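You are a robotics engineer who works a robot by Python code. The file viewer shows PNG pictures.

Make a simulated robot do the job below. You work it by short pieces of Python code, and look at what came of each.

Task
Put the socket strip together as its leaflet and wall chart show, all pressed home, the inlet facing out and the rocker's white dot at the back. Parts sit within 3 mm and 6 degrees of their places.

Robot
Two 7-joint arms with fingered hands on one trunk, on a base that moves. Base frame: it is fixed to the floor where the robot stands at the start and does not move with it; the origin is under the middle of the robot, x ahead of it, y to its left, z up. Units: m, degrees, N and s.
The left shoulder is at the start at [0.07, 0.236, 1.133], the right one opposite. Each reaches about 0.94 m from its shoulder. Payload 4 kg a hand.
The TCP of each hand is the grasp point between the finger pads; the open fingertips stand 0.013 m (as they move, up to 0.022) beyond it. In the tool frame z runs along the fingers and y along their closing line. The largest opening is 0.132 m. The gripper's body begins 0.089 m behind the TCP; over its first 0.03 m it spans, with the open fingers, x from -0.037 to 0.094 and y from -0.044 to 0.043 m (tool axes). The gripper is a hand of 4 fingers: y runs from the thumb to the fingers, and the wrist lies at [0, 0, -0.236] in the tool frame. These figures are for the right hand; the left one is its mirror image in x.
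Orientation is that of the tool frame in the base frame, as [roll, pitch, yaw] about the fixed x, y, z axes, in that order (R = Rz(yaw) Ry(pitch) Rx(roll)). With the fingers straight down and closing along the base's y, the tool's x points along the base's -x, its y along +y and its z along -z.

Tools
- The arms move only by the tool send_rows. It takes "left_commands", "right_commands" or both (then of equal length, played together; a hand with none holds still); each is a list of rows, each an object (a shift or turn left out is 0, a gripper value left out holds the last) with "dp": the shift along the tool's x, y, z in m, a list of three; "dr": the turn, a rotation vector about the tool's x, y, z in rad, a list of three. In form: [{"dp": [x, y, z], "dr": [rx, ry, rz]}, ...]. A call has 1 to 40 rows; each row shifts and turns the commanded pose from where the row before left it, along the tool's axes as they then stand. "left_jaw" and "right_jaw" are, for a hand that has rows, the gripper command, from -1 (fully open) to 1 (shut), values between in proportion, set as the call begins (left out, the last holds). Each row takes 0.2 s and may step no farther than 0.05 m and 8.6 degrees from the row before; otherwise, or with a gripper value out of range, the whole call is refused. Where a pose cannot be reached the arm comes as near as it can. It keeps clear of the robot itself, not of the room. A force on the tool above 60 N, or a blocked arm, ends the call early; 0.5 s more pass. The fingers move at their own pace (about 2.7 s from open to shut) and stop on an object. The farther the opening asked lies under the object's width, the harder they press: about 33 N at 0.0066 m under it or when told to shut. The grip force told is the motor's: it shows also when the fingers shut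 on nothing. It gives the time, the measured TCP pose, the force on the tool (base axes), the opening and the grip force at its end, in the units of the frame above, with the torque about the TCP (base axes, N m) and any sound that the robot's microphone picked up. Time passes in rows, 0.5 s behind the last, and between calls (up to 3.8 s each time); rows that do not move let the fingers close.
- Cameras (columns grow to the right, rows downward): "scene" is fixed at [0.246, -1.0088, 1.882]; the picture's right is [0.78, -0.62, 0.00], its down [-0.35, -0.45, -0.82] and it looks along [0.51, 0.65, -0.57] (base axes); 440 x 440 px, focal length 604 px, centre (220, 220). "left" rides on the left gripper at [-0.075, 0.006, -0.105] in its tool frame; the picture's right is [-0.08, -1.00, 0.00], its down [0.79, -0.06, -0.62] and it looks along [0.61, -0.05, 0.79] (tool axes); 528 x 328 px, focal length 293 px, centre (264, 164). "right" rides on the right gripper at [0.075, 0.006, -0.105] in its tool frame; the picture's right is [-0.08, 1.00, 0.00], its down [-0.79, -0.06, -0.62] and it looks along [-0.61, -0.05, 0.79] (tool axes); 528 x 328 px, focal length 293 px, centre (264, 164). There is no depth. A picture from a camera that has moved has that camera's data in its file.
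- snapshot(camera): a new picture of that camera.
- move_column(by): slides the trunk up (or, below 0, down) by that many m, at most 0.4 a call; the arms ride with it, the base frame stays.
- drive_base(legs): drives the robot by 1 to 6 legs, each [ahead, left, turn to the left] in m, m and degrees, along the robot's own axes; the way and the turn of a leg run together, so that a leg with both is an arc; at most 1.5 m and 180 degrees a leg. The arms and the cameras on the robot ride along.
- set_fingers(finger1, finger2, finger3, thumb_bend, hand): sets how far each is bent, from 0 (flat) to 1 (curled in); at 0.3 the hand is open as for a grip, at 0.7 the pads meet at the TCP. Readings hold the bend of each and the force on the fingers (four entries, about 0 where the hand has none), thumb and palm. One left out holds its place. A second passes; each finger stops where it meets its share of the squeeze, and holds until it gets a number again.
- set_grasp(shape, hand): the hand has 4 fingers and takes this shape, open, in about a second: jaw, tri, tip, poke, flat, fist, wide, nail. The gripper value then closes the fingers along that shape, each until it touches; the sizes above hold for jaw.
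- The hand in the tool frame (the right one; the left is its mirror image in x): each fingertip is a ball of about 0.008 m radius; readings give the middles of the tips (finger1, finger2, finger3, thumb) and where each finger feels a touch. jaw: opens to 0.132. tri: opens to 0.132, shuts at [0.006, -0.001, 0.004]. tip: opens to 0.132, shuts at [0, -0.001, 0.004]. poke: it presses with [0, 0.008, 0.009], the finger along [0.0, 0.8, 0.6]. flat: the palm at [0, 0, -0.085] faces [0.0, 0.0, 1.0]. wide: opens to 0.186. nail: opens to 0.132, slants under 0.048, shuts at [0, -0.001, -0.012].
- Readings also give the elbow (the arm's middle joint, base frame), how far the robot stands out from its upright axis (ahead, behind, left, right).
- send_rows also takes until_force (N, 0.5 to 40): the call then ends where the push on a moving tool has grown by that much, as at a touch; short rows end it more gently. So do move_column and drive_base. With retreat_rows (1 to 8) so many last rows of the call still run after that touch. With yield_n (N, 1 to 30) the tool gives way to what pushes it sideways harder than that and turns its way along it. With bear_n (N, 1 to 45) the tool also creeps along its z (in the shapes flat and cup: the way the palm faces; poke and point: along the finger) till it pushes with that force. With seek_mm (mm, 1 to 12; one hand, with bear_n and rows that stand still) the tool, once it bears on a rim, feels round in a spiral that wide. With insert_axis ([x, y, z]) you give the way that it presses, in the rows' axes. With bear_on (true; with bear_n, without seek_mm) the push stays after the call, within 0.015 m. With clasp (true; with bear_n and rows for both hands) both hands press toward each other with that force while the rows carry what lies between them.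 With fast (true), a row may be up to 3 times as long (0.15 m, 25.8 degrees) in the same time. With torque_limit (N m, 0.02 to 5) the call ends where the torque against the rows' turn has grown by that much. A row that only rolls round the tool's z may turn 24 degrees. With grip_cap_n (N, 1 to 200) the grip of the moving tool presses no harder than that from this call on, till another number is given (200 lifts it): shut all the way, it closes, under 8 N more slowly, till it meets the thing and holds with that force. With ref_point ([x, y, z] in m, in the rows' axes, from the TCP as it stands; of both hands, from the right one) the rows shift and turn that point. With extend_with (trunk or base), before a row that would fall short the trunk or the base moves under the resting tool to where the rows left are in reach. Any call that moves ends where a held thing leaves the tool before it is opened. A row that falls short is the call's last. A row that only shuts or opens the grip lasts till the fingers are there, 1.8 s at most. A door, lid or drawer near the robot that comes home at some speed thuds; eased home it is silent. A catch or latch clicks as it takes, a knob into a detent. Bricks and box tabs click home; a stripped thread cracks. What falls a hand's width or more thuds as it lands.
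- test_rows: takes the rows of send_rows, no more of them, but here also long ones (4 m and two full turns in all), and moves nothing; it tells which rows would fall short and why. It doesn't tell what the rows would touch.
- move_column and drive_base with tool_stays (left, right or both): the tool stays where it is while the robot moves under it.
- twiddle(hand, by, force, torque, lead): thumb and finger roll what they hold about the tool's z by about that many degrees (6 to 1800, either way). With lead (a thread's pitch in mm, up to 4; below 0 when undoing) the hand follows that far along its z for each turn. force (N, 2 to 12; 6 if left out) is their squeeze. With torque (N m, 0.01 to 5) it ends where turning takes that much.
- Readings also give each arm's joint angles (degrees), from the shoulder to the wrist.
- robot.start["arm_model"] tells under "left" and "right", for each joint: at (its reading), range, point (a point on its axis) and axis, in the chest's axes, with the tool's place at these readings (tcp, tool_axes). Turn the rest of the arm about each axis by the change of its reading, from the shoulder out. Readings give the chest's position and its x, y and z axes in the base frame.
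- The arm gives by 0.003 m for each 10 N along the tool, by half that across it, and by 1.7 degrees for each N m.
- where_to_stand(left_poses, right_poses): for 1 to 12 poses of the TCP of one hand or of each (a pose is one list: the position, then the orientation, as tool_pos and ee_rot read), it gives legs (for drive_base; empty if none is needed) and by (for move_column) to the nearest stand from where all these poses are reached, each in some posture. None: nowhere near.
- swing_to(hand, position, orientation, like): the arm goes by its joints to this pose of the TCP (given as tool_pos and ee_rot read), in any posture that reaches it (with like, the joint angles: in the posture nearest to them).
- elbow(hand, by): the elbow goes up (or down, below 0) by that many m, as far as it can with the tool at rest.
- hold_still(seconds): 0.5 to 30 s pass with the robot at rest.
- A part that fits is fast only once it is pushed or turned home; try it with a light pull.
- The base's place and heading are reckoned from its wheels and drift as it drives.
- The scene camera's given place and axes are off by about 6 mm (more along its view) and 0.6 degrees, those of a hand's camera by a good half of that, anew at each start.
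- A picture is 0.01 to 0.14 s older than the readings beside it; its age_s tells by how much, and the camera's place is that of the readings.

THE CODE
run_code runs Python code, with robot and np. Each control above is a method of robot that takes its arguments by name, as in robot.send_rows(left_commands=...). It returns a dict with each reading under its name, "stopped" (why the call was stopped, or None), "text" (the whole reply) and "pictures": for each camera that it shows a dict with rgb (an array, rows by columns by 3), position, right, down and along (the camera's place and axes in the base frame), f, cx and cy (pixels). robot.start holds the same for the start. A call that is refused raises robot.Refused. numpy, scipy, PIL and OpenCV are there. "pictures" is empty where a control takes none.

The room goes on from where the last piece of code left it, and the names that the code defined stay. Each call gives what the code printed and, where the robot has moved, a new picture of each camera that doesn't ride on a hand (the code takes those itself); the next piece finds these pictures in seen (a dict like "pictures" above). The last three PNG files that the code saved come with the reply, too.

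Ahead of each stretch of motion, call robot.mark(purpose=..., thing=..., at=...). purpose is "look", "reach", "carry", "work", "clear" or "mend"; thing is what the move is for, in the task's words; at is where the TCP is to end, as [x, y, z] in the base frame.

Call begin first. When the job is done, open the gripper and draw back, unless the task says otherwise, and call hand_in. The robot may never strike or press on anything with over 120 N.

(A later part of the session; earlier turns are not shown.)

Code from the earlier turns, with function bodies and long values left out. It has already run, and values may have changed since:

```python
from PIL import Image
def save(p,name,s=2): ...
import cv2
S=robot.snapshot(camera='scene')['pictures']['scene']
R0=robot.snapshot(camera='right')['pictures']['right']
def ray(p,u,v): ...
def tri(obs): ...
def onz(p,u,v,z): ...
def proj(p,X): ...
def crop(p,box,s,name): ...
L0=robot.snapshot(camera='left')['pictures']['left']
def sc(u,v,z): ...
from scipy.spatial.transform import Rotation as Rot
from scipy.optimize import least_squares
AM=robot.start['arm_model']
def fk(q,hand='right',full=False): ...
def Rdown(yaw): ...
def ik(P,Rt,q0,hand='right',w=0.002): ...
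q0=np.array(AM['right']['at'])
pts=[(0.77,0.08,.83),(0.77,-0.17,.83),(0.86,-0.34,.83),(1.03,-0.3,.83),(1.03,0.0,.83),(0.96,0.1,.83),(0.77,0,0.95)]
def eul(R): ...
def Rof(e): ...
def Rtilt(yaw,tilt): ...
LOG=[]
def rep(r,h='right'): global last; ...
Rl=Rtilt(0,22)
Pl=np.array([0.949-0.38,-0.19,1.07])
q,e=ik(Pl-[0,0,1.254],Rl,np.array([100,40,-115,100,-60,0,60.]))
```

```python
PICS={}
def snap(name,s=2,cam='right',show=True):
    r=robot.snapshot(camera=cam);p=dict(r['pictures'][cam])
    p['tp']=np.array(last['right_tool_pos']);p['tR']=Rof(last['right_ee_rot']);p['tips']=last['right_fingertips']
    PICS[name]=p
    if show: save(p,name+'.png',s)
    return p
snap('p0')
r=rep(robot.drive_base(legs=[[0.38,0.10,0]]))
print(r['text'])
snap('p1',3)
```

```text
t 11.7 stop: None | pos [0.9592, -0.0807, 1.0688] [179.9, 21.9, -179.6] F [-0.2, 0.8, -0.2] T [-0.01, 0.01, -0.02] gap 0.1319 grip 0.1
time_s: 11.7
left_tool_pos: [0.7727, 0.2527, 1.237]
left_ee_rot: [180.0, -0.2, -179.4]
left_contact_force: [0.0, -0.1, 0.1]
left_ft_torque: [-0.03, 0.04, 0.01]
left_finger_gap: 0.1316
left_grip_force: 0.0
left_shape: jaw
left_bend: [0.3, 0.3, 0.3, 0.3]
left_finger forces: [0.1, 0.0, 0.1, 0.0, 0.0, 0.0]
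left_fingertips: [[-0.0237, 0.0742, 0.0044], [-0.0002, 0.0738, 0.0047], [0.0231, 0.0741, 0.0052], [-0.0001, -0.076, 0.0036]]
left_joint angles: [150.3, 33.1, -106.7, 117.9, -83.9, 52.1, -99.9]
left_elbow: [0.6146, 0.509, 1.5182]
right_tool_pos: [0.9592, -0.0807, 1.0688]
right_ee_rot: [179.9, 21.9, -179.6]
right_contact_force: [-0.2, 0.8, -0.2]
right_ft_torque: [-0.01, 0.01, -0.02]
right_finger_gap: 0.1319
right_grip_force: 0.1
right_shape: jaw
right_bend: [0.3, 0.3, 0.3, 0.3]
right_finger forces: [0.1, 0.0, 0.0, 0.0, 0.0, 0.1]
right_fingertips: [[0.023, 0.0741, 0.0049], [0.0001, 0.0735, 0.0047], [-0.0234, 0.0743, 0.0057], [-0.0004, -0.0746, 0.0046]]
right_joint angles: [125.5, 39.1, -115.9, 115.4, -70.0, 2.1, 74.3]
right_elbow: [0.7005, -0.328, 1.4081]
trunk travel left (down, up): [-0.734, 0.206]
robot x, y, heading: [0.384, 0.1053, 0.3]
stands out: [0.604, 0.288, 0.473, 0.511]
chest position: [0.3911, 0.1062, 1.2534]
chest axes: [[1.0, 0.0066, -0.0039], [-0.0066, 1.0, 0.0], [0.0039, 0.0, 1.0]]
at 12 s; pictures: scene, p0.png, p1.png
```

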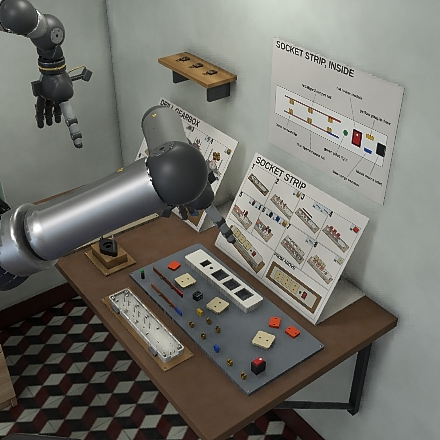

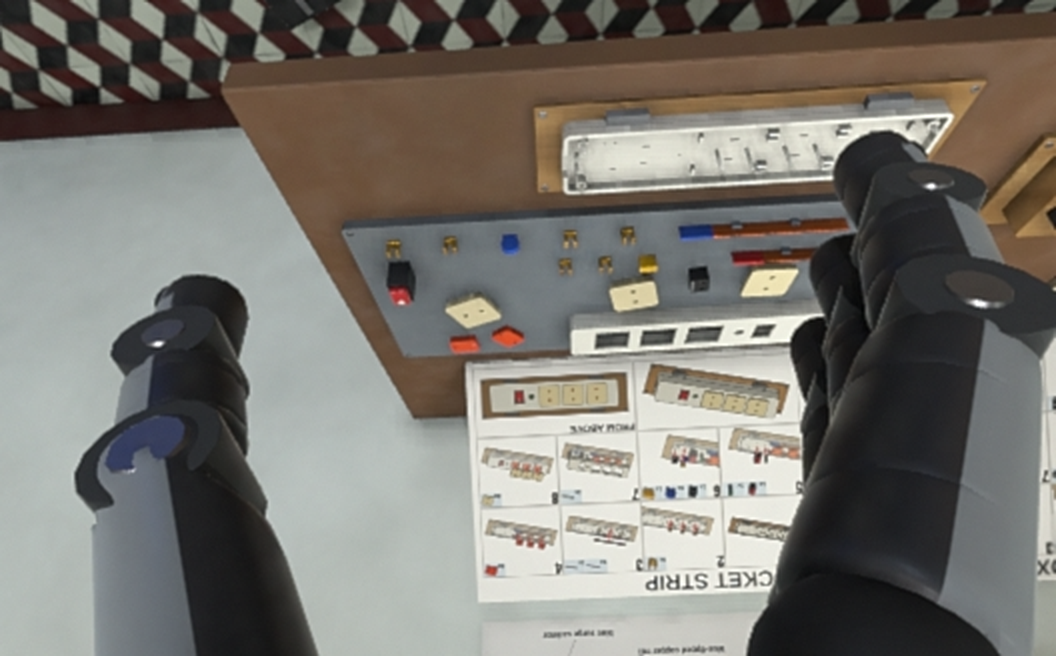

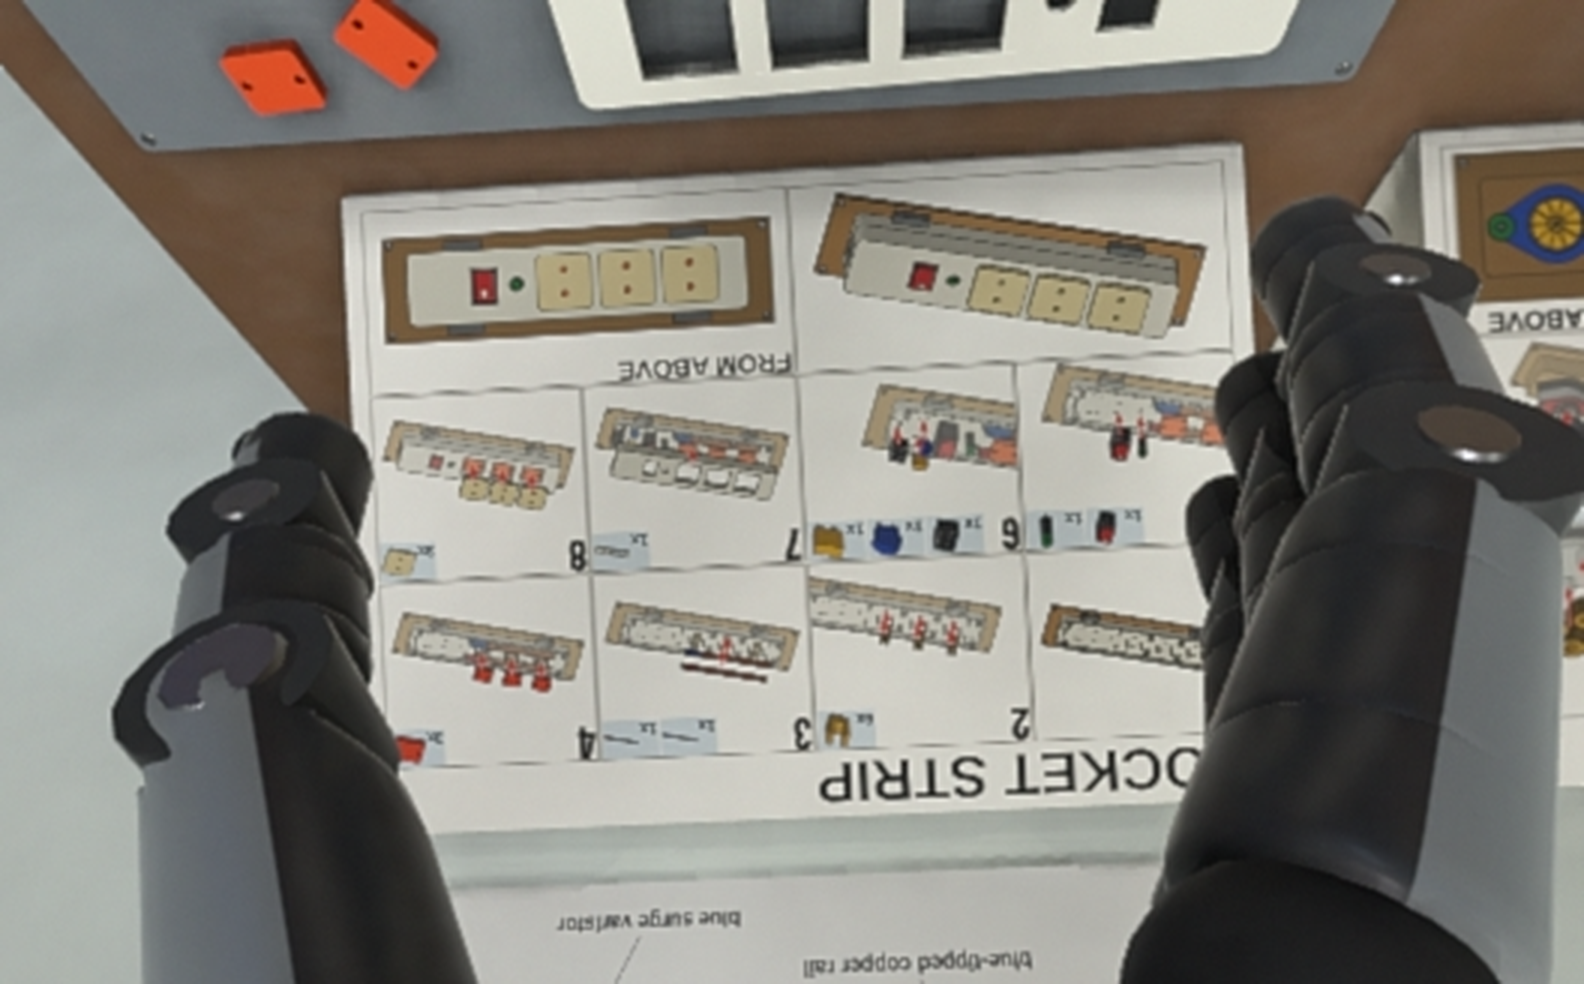

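```python
def snap(name,s=2,cam='right',show=True,n=6):
    acc=[]
    for i in range(n):
        p=dict(robot.snapshot(camera=cam)['pictures'][cam]);acc.append(p['rgb'].astype(np.float32))
    p['f32']=np.mean(acc,0);p['noise']=float(np.std(acc,0).mean());p['rgb']=p['f32'].round().astype(np.uint8)
    p['tp']=np.array(last['right_tool_pos']);p['tR']=Rof(last['right_ee_rot']);p['tips']=last['right_fingertips']
    PICS[name]=p
    if show: save(p,name+'.png',s)
    return p
p=snap('p1',show=False);print(p['noise'])
def cropr(p,box,s,name):
    im=Image.fromarray(p['rgb']).crop(box);im=im.resize((im.width*s,im.height*s),Image.LANCZOS).rotate(180);im.save(name)
cropr(p,(260,115,415,255),9,'a.png');cropr(p,(120,115,275,260),9,'b.png')
cropr(PICS['p0'],(165,35,500,180),5,'c.png')
```

```text
5.924839496612549
at 12 s; pictures: a.png, b.png, c.png
```

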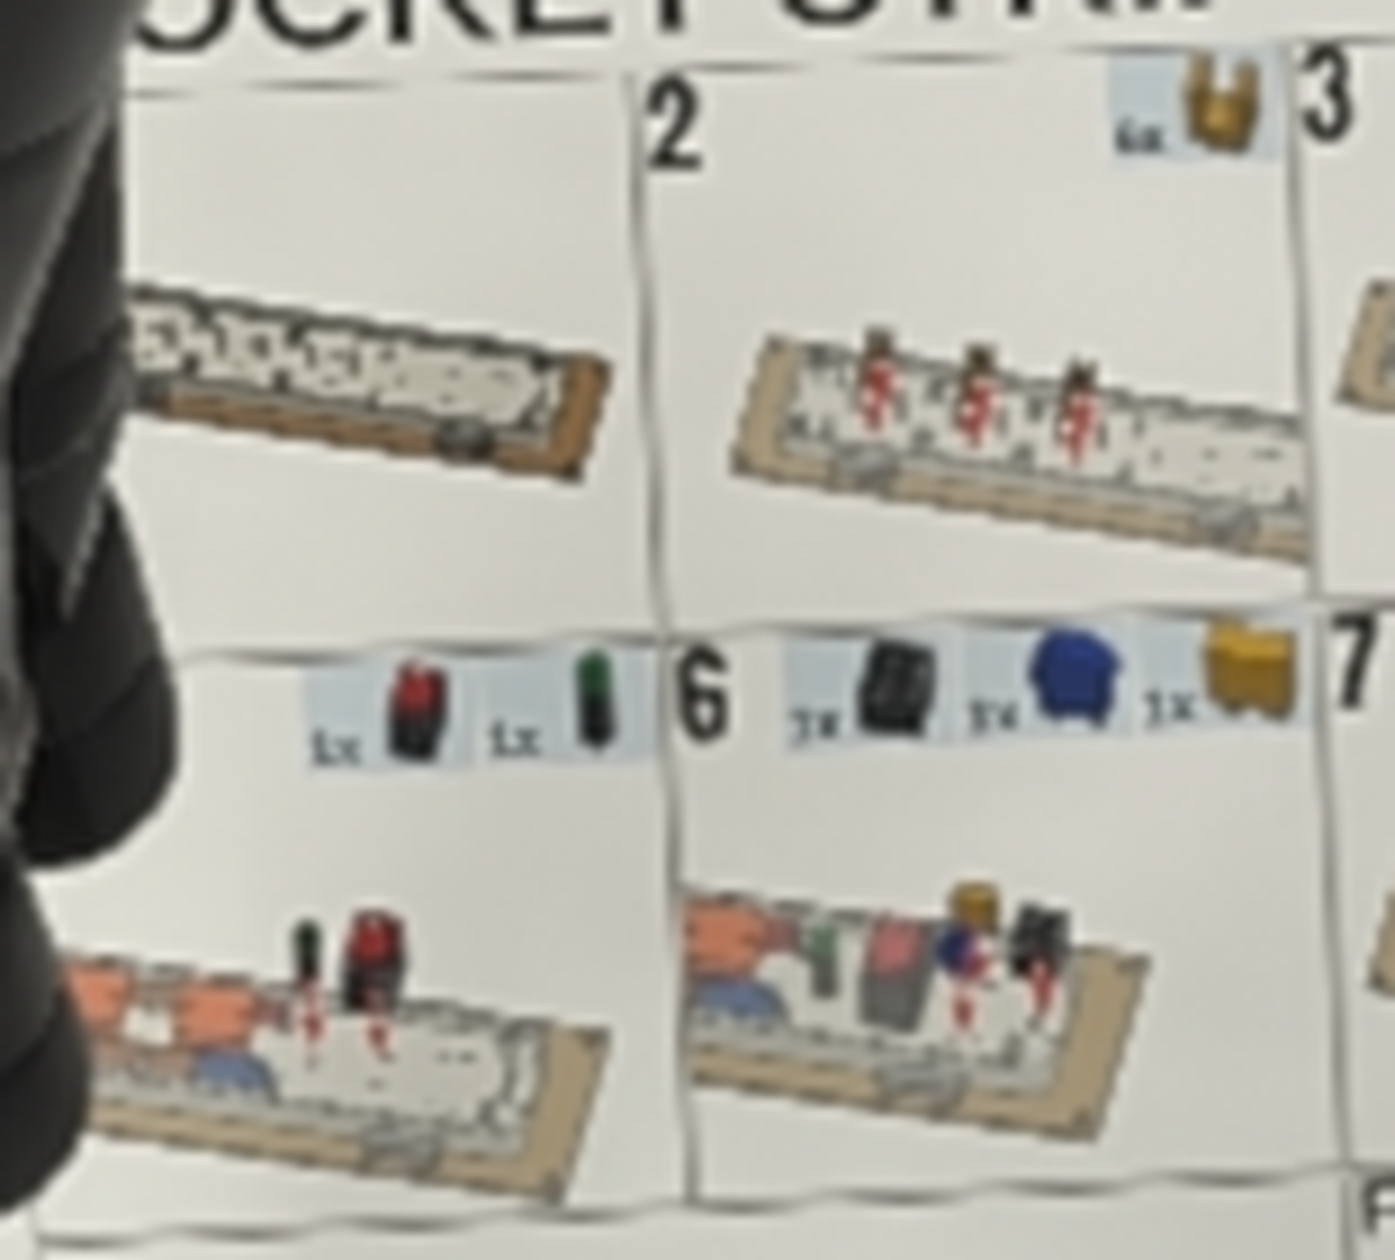

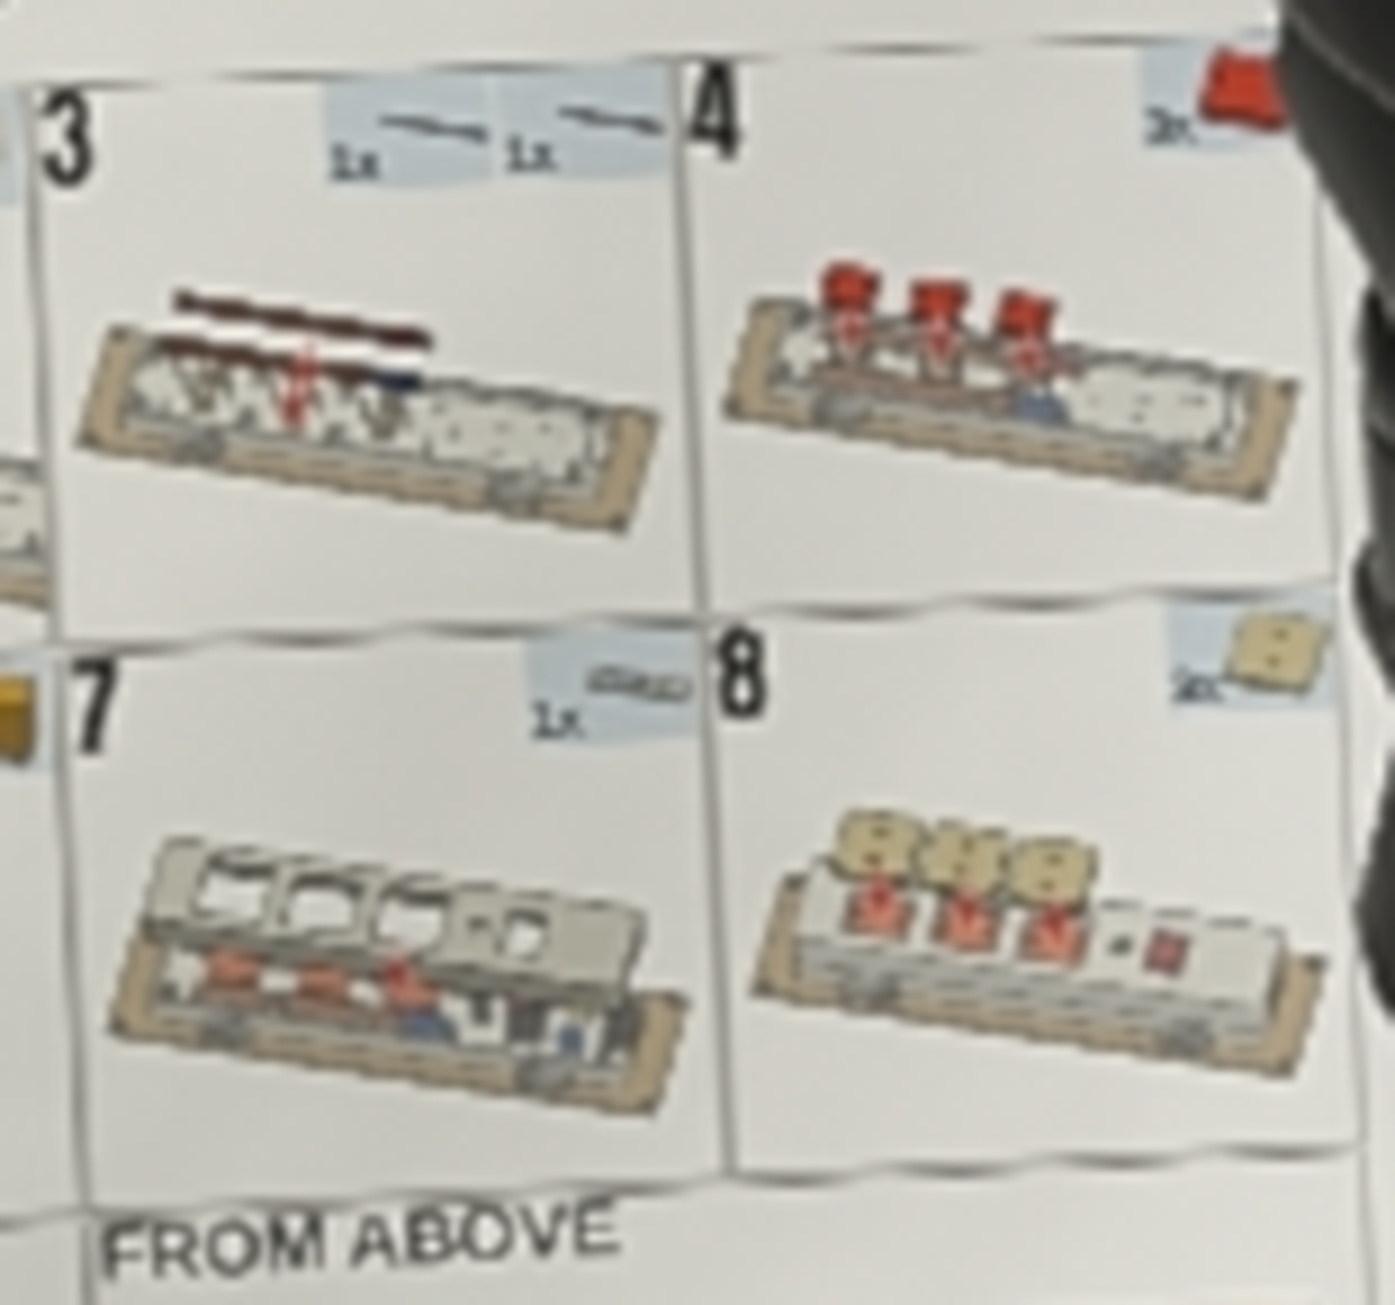

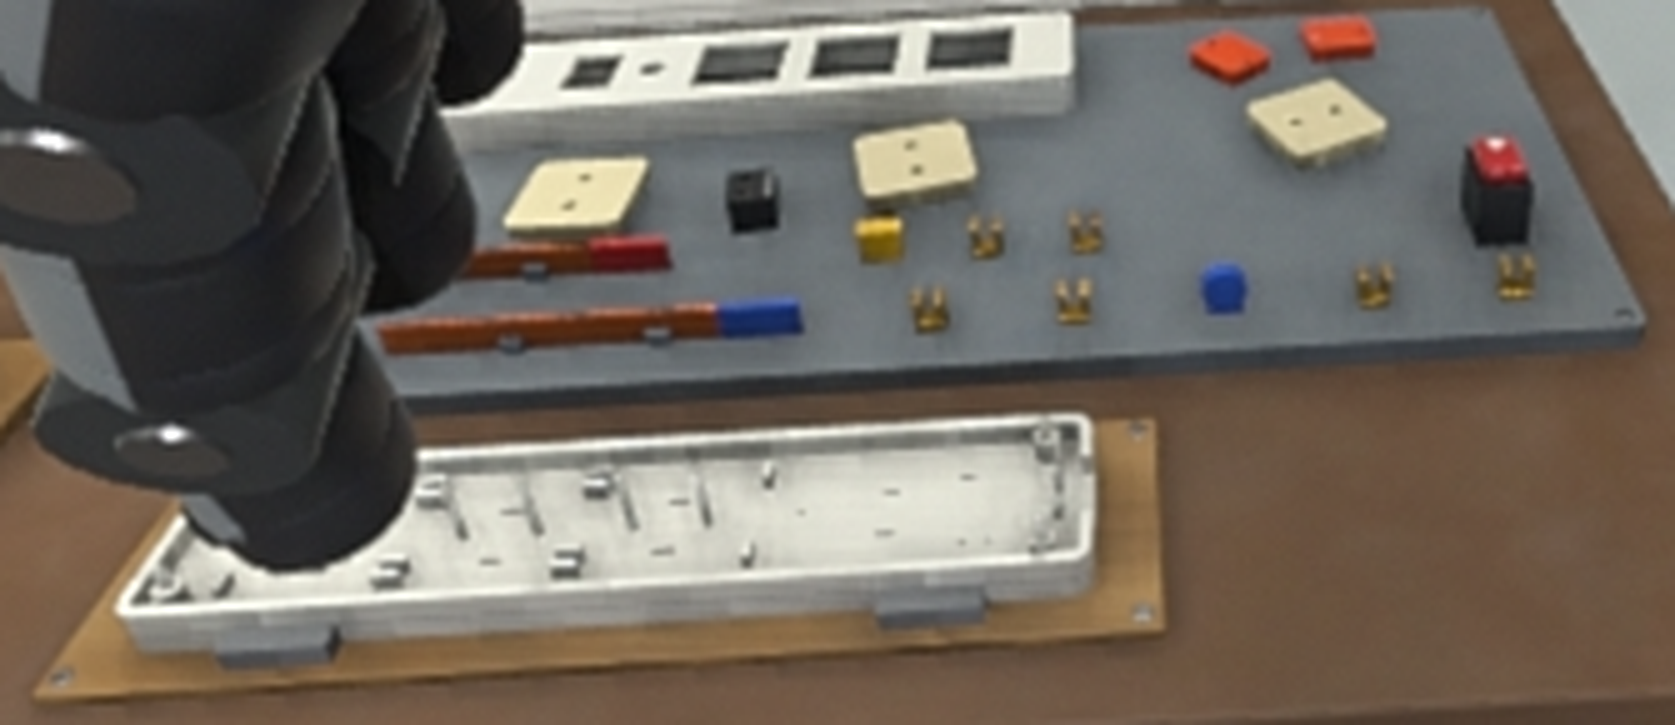

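```python
from scipy.spatial.transform import Slerp
def meas(h='right'): return np.array(last[h+'_tool_pos']),Rof(last[h+'_ee_rot'])
CMD={'right':meas(),'left':meas('left')}
def path(start,wps,step=0.035,astep=7.5,rnd=0.03,n=None,ease=True):
    # polyline with rounded corners through poses wps; returns list of poses
    P=[start[0]]+[np.array(w[0],float) for w in wps];Rs=[start[1]]+[w[1] for w in wps]
    L=[max(np.linalg.norm(P[i+1]-P[i]),Rot.from_matrix(Rs[i].T@Rs[i+1]).magnitude()/np.radians(astep)*step,1e-6) for i in range(len(P)-1)]
    s=np.r_[0,np.cumsum(L)];sl=Slerp(s,Rot.from_matrix(Rs));P=np.array(P)
    lin=lambda t:np.array([np.interp(t,s,P[:,k]) for k in range(3)])
    def pos(t):
        for i in range(1,len(s)-1):
            r=min(rnd,L[i-1]*.5,L[i]*.5)
            if r>0 and abs(t-s[i])<r:
                a=(t-s[i]+r)/(2*r);return (1-a)**2*lin(s[i]-r)+2*a*(1-a)*P[i]+a*a*lin(s[i]+r)
        return lin(t)
    if n is None: n=max(1,int(np.ceil(s[-1]/step)))+(2 if ease and s[-1]>step*.6 else 0)
    w=np.ones(n)
    if ease and n>=4: w[0]=w[-1]=.3;w[1]=w[-2]=.7
    elif ease and n==3: w[0]=w[-1]=.6
    ts=np.minimum(np.cumsum(w)/w.sum()*s[-1],s[-1])
    return [(pos(t),sl(t).as_matrix()) for t in ts]
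def rows_of(start,poses):
    out=[];p,R=start
    for p2,R2 in poses:
        out.append({'dp':[float(x) for x in R.T@(p2-p)],'dr':[float(x) for x in Rot.from_matrix(R.T@R2).as_rotvec()]});p,R=p2,R2
    return out
def go(wps,jaw=None,left=None,hold=0,step=0.035,rnd=0.03,n=None,ease=True,astep=7.5,**kw):
    ps=path(CMD['right'],wps,step=step,rnd=rnd,n=n,ease=ease,astep=astep);ps+=[ps[-1]]*hold
    a=dict(right_commands=rows_of(CMD['right'],ps))
    if left is not None:
        pl=path(CMD['left'],left,n=len(ps));a['left_commands']=rows_of(CMD['left'],pl);CMD['left']=pl[-1]
    if jaw is not None:a['right_jaw']=float(jaw)
    r=rep(robot.send_rows(**a,**kw))
    m=meas();print('   meas-cmd mm',((m[0]-ps[-1][0])*1000).round(1),'deg',np.degrees(Rot.from_matrix(m[1]@ps[-1][1].T).as_rotvec()).round(2))
    CMD['right']=m if (r['stopped'] or 'bear_n' in kw or 'yield_n' in kw) else ps[-1]
    return r
lw=[(CMD['left'][0]+[-0.04,0.11,-0.02],CMD['left'][1])]
print(robot.test_rows(left_commands=rows_of(CMD['left'],path(CMD['left'],lw)))['text'])
print(robot.test_rows(right_commands=rows_of(CMD['right'],path(CMD['right'],[((0.87,-0.08,0.98),Rtilt(0,6)),((0.785,-0.04,0.91),Rdown(0))])))['text'])
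robot.mark(purpose='look',thing='slots in the socket strip shell',at=[0.785,-0.04,0.91])
r=go([((0.87,-0.08,0.985),Rtilt(0,6))],left=lw)
print(r['text'])
snap('p2',3)
```

```text
every row is in reach
left fingertips at the last pose, as now bent (base frame): [[0.752, 0.437, 1.213], [0.729, 0.437, 1.213], [0.706, 0.436, 1.213], [0.731, 0.287, 1.214]]
every row is in reach
right fingertips at the last pose, as now bent (base frame): [[0.76, 0.035, 0.905], [0.783, 0.035, 0.905], [0.806, 0.035, 0.905], [0.783, -0.114, 0.906]]
t 13.9 stop: None | pos [0.8671, -0.078, 0.9869] [-179.8, 6.2, 180.0] F [0.2, -0.5, 0.5] T [0.0, 0.01, 0.05] gap 0.1319 grip 0.1
   meas-cmd mm [-2.9  2.   1.9] deg [-0.2  -0.2  -0.02]
time_s: 13.9
left_tool_pos: [0.7305, 0.3624, 1.2165]
left_ee_rot: [180.0, -0.1, -179.5]
left_contact_force: [0.3, 0.1, 0.4]
left_ft_torque: [0.02, -0.01, 0.01]
left_finger_gap: 0.1316
left_grip_force: 0.0
left_shape: jaw
left_bend: [0.3, 0.3, 0.3, 0.3]
left_finger forces: [0.0, 0.1, 0.0, 0.0, 0.1, 0.0]
left_fingertips: [[-0.0237, 0.0742, 0.0044], [-0.0002, 0.0738, 0.0047], [0.0231, 0.0741, 0.0052], [-0.0001, -0.076, 0.0036]]
left_joint angles: [167.1, 47.9, -125.1, 130.1, -83.6, 52.9, -110.7]
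left_elbow: [0.5289, 0.5834, 1.4948]
right_tool_pos: [0.8671, -0.078, 0.9869]
right_ee_rot: [-179.8, 6.2, 180.0]
right_contact_force: [0.2, -0.5, 0.5]
right_ft_torque: [0.0, 0.01, 0.05]
right_finger_gap: 0.1319
right_grip_force: 0.1
right_shape: jaw
right_bend: [0.3, 0.3, 0.3, 0.3]
right_finger forces: [0.0, 0.1, 0.0, 0.0, 0.1, 0.0]
right_fingertips: [[0.023, 0.0741, 0.0049], [0.0001, 0.0735, 0.0047], [-0.0234, 0.0743, 0.0057], [-0.0004, -0.0746, 0.0046]]
right_joint angles: [118.2, 39.6, -117.3, 121.0, -70.5, 7.8, 79.2]
right_elbow: [0.7138, -0.3272, 1.3769]
left joints allow a turn about the tool's z of: [60.0, -280.0]
right joints allow a turn about the tool's z of: [90.0, -250.0]
trunk travel left (down, up): [-0.734, 0.206]
robot x, y, heading: [0.384, 0.1053, 0.3]
stands out: [0.513, 0.288, 0.556, 0.513]
chest position: [0.3897, 0.1057, 1.2542]
chest axes: [[1.0, 0.0066, -0.0028], [-0.0066, 1.0, -0.0002], [0.0028, 0.0003, 1.0]]
at 14 s; pictures: scene, p2.png
```

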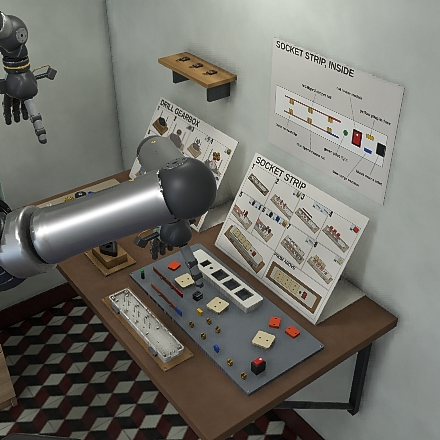

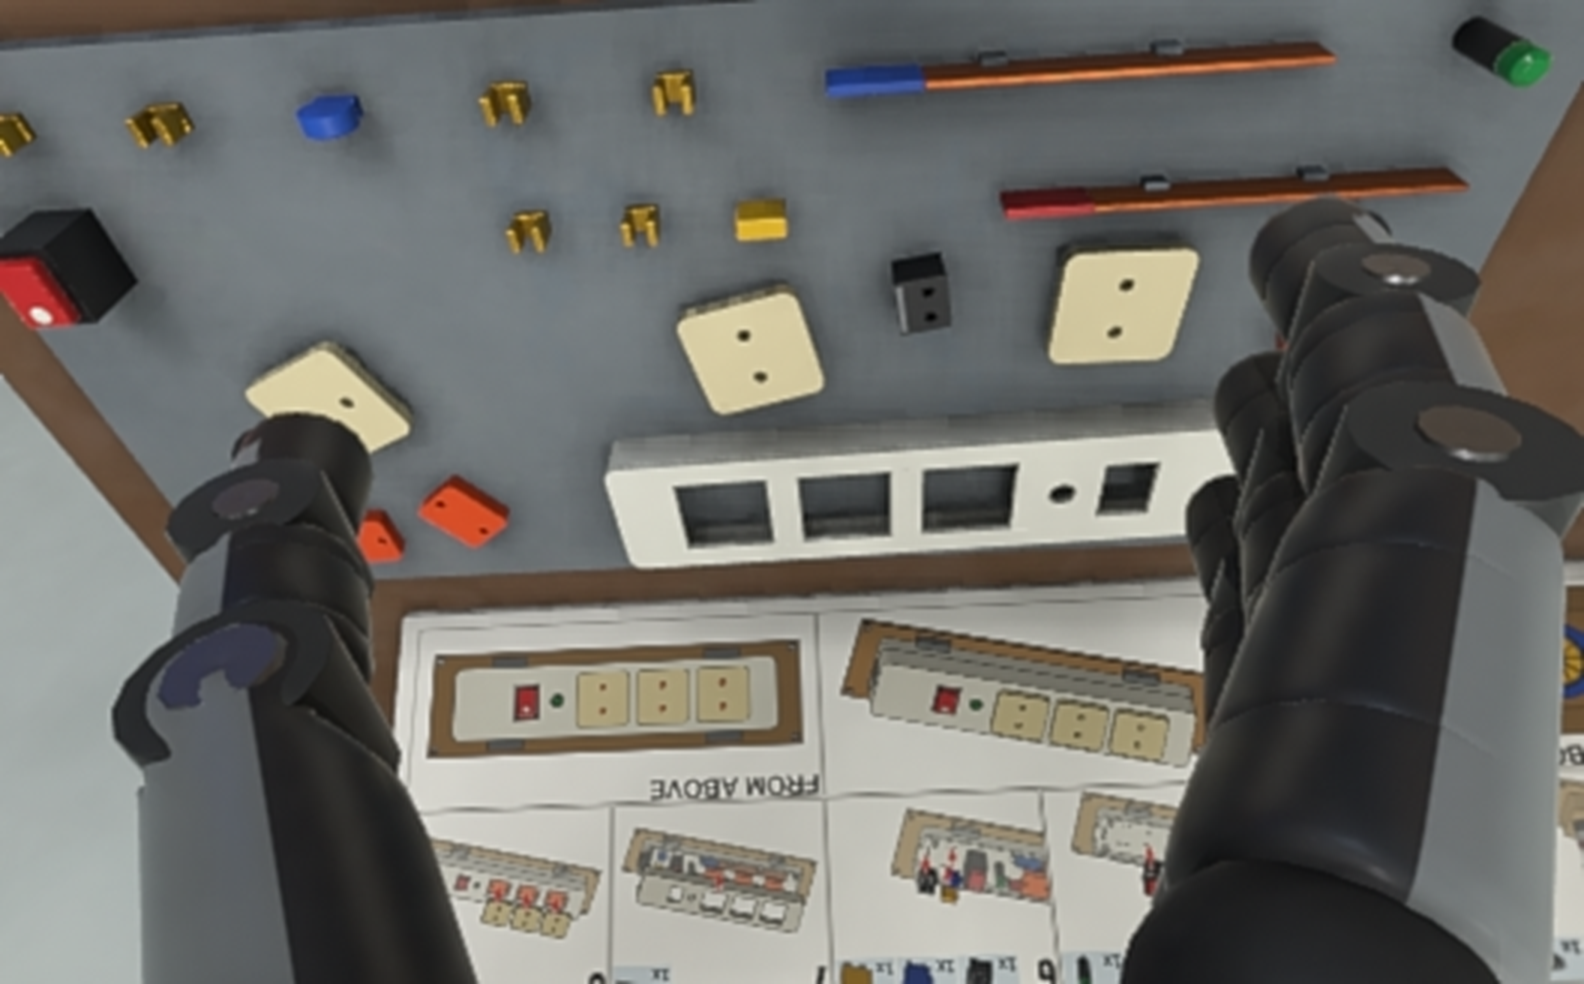

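```python
r=robot.snapshot(camera='right');print(r.keys());print(r['text'])
for n in ['p0','p1','p2']:
    p=PICS[n];print(n,p['tR'].T@(p['position']-p['tp']),p['tR'].T@p['right'],p['tR'].T@p['along'])
r=go([((0.787,-0.04,0.91),Rdown(0))])
p=snap('p3',3);print(p['tR'].T@(p['position']-p['tp']),p['tR'].T@p['right'],p['tR'].T@p['along'])
```

```text
dict_keys(['stopped', 'text', 'taken', 'pictures'])
taken
p0 [ 0.0736  0.0048 -0.1034] [-0.0777  0.9969 -0.0002] [-0.6151 -0.0477  0.787 ]
p1 [ 0.0749  0.0075 -0.1051] [-0.0793  0.9968  0.0027] [-0.6138 -0.051   0.7879]
p2 [ 0.074   0.0049 -0.1044] [-0.0794  0.9968 -0.003 ] [-0.6142 -0.0465  0.7878]
t 16.1 stop: None | pos [0.7857, -0.0373, 0.9111] [-179.8, 0.2, 180.0] F [0.0, -0.5, -0.7] T [0.03, 0.03, -0.07] gap 0.1319 grip 0.0
   meas-cmd mm [-1.3  2.7  1.1] deg [-0.2 -0.2 -0. ]
[ 0.0751  0.005  -0.105 ] [-0.0799  0.9968 -0.0001] [-0.6133 -0.049   0.7883]
at 16 s; pictures: scene, p3.png
```

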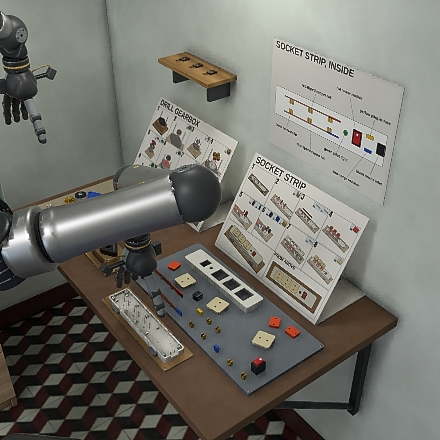

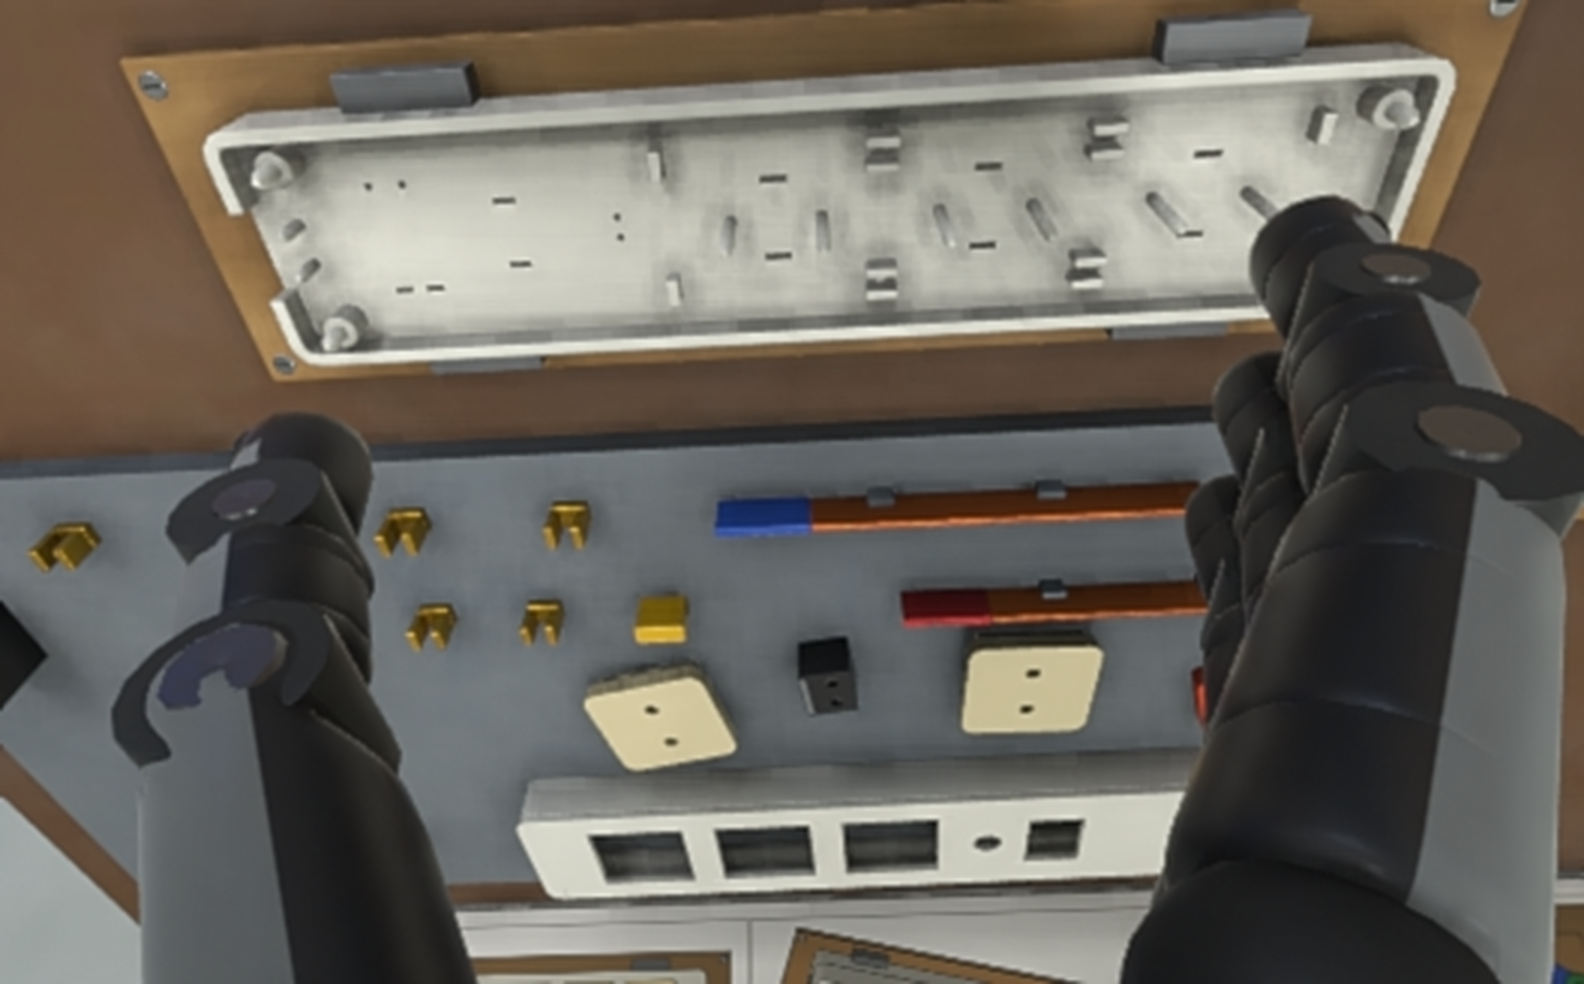

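```python
from PIL import ImageDraw
def zoom(p,box,s,name,marks=None,lines=None,grid=10,gam=1.0):
    a=p.get('f32',p['rgb']).astype(np.float32)
    x0,y0,x1,y1=box
    M=np.array([[1/s,0,x0-0.5+0.5/s],[0,1/s,y0-0.5+0.5/s]])
    b=cv2.warpAffine(a,M,(int((x1-x0)*s),int((y1-y0)*s)),flags=cv2.INTER_CUBIC|cv2.WARP_INVERSE_MAP)
    b=255*(np.clip(b,0,255)/255)**gam
    im=Image.fromarray(b.astype(np.uint8));d=ImageDraw.Draw(im)
    if grid:
        for x in range(int(np.ceil(x0/grid))*grid,int(x1),grid): d.line([((x-x0)*s,0),((x-x0)*s,8)],fill=(255,255,0));d.text(((x-x0)*s+2,8),str(x),fill=(255,255,0))
        for y in range(int(np.ceil(y0/grid))*grid,int(y1),grid): d.line([(0,(y-y0)*s),(8,(y-y0)*s)],fill=(255,255,0));d.text((10,(y-y0)*s-5),str(y),fill=(255,255,0))
    for m in (marks if marks is not None else []):
        u,v=(m[0]-x0)*s,(m[1]-y0)*s;d.line([(u-5,v),(u+5,v)],fill=(255,0,0));d.line([(u,v-5),(u,v+5)],fill=(255,0,0))
    for l in (lines or []):
        d.line([((u-x0)*s,(v-y0)*s) for u,v in l],fill=(0,255,255))
    if name: im.save(name)
    return im
p=PICS['p3']
zoom(p,(60,25,240,135),8,'a.png');zoom(p,(230,15,410,125),8,'b.png');zoom(p,(350,0,520,110),8,'c.png')
```

```text
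at 16 s; pictures: a.png, b.png, c.png
```

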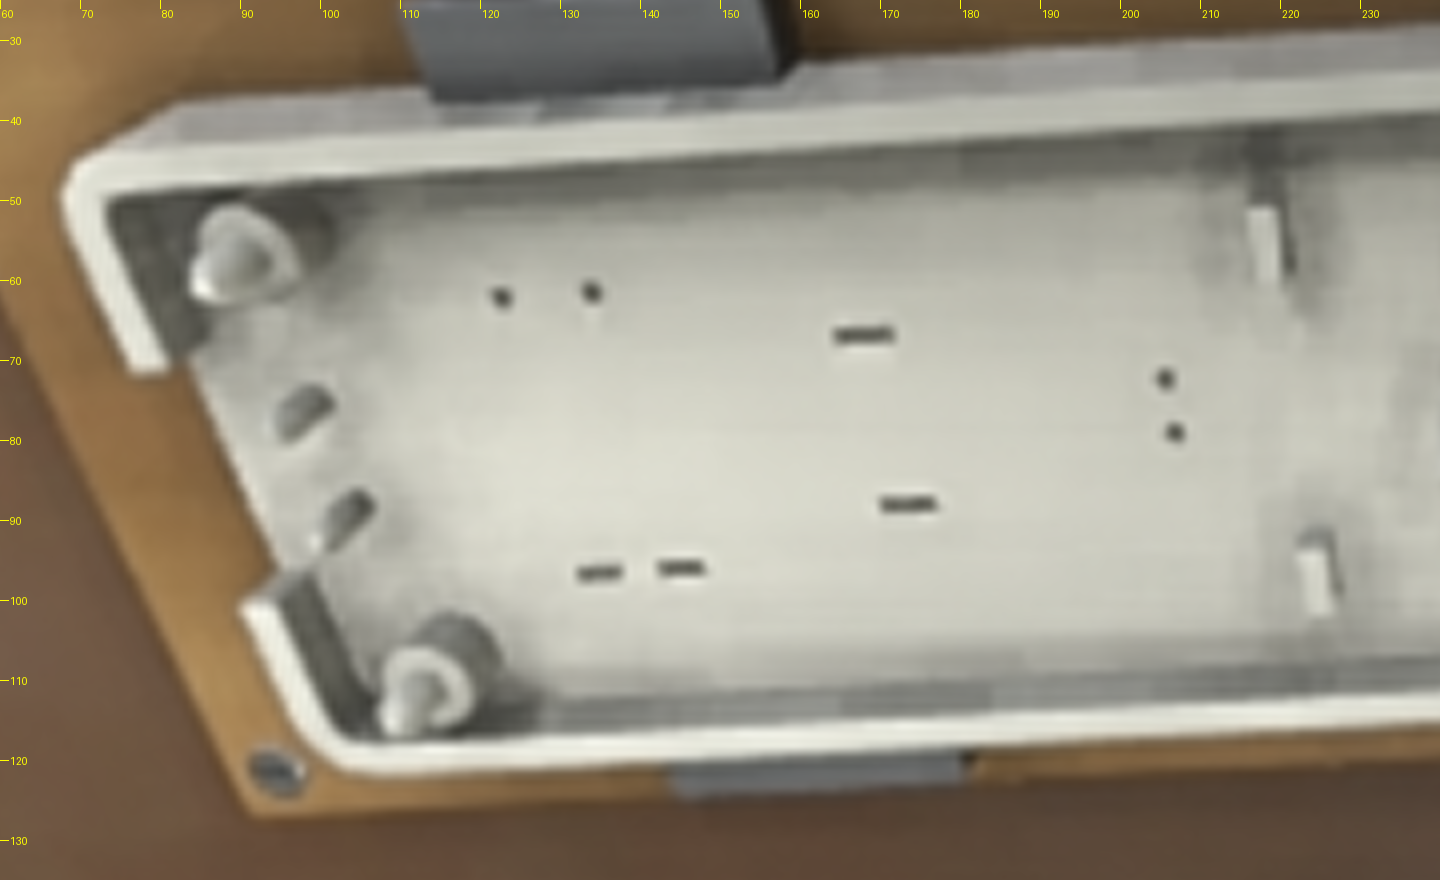

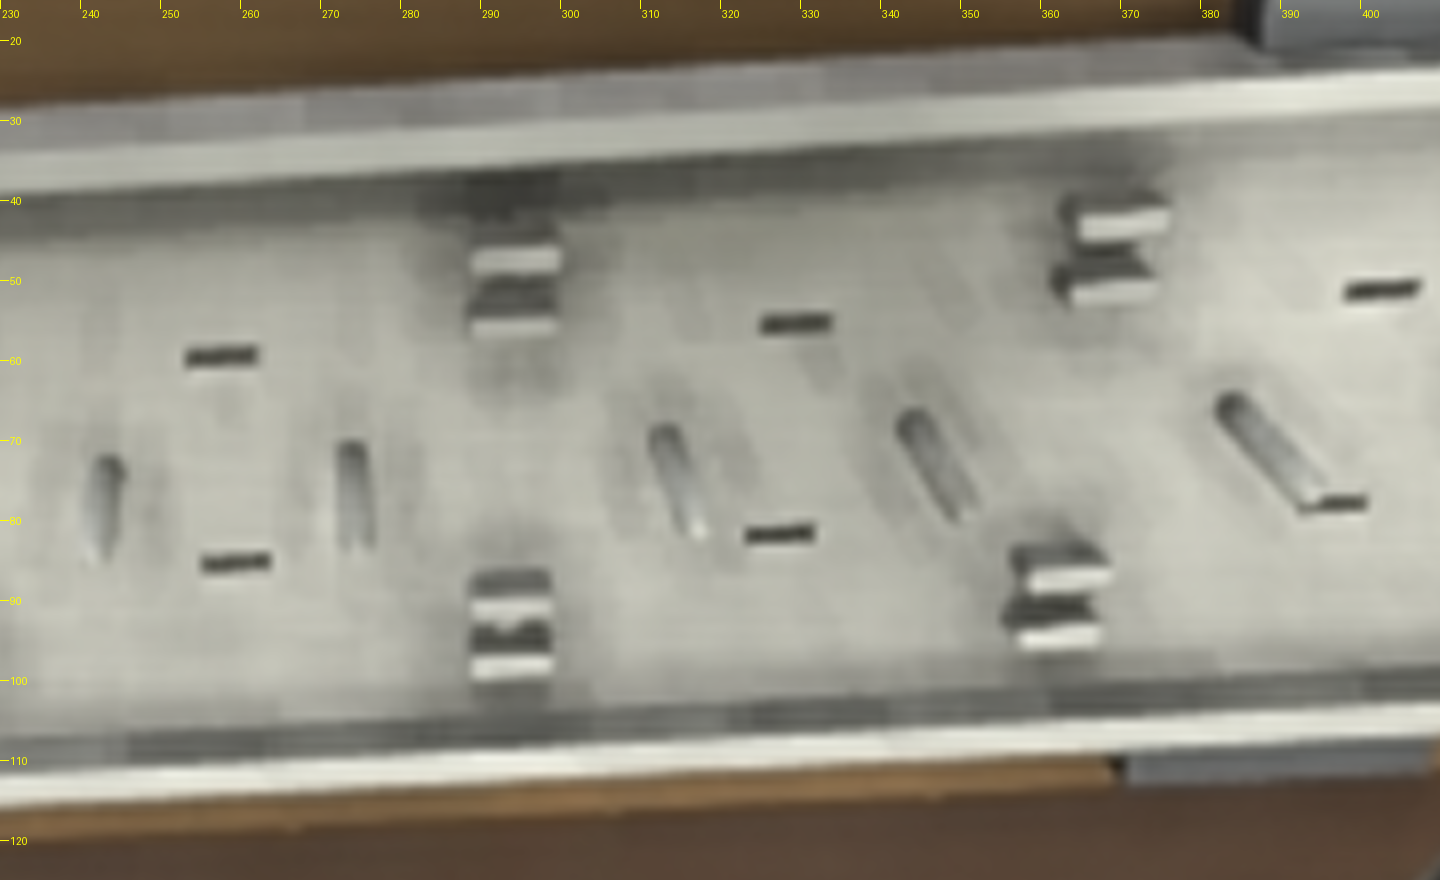

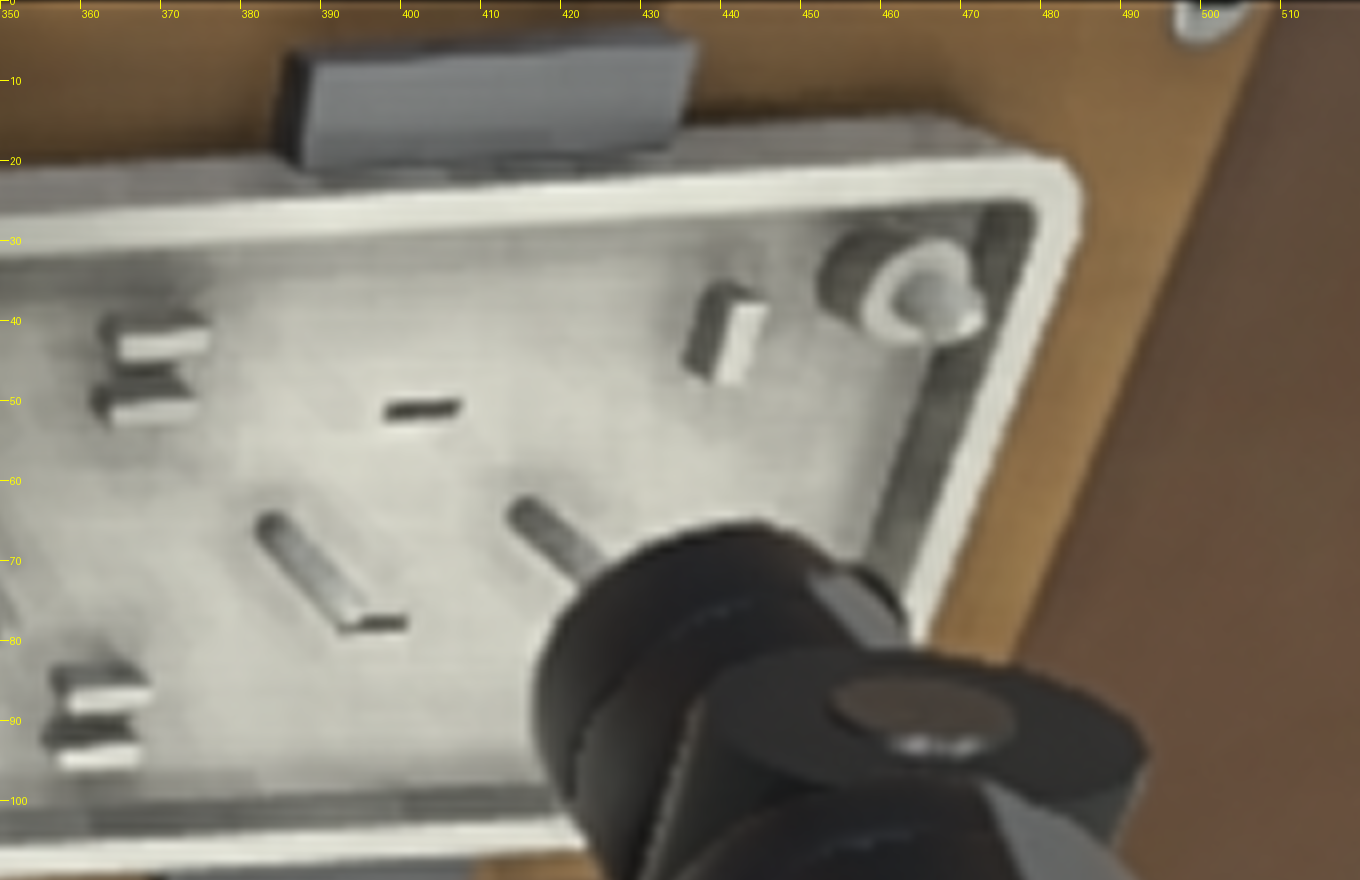

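```python
def gray(p): return p.get('f32',p['rgb']).astype(np.float32).mean(2)
def blob(p,u,v,ru=7,rv=4,dark=True,g=None,thr=0.25):
    g=gray(p) if g is None else g
    for it in range(3):
        x0,x1,y0,y1=int(round(u-ru)),int(round(u+ru)),int(round(v-rv)),int(round(v+rv))
        w=g[y0:y1,x0:x1];bg=np.median(np.r_[w[0],w[-1],w[:,0],w[:,-1]])
        d=(bg-w) if dark else (w-bg);d=np.clip(d-thr*d.max(),0,None)
        yy,xx=np.mgrid[y0:y1,x0:x1];u=((xx+.5)*d).sum()/d.sum();v=((yy+.5)*d).sum()/d.sum()
    return np.array([u,v])
p=PICS['p3']
F3={'varA':(122.7,62.2,4,4),'varB':(134,61.5,4,4),'rkF':(168,66.8,7,4),'rkB':(173.5,88,7,4),'fuA':(135,96.5,5,4),'fuB':(145,96,5,4),'plF':(205.5,72.3,4,3),'plB':(206.8,79,4,3),'s3F':(257.6,59.5,7,4),'s3B':(259.5,85.3,7,4),'s2F':(329.5,55.4,7,4),'s2B':(327.5,81.7,7,4),'s1F':(402.8,51.2,7,4)}
O3={k:blob(p,*v) for k,v in F3.items()}
for k,v in O3.items(): print(k,v,onz(p,*v,0.818))
zoom(PICS['p0'],(270,45,480,105),7,'a.png')
zoom(PICS['p2'],(150,10,410,145),6,'b.png');zoom(PICS['p3'],(115,155,375,290),6,'c.png')
```

```text
varA [122.772   62.1812] [ 0.7705 -0.1332  0.818 ]
varB [134.0261  61.5374] [ 0.7707 -0.1254  0.818 ]
rkF [167.967   66.9438] [ 0.7761 -0.1036  0.818 ]
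rkB [173.6129  88.0608] [ 0.7914 -0.1039  0.818 ]
fuA [134.9179  96.7305] [ 0.7957 -0.1338  0.818 ]
fuB [145.1915  96.0098] [ 0.7957 -0.1262  0.818 ]
plF [205.7798  72.4094] [ 0.7819 -0.0786  0.818 ]
plB [206.9587  79.0742] [ 0.7867 -0.0787  0.818 ]
s3F [257.7148  59.6053] [ 0.776 -0.042  0.818]
s3B [259.4699  85.3524] [ 0.7942 -0.0425  0.818 ]
s2F [329.5298  55.5155] [0.7771 0.0059 0.818 ]
s2B [327.5609  81.8517] [0.7953 0.0055 0.818 ]
s1F [402.6855  51.2646] [0.7781 0.0537 0.818 ]
at 16 s; pictures: a.png, b.png, c.png
```

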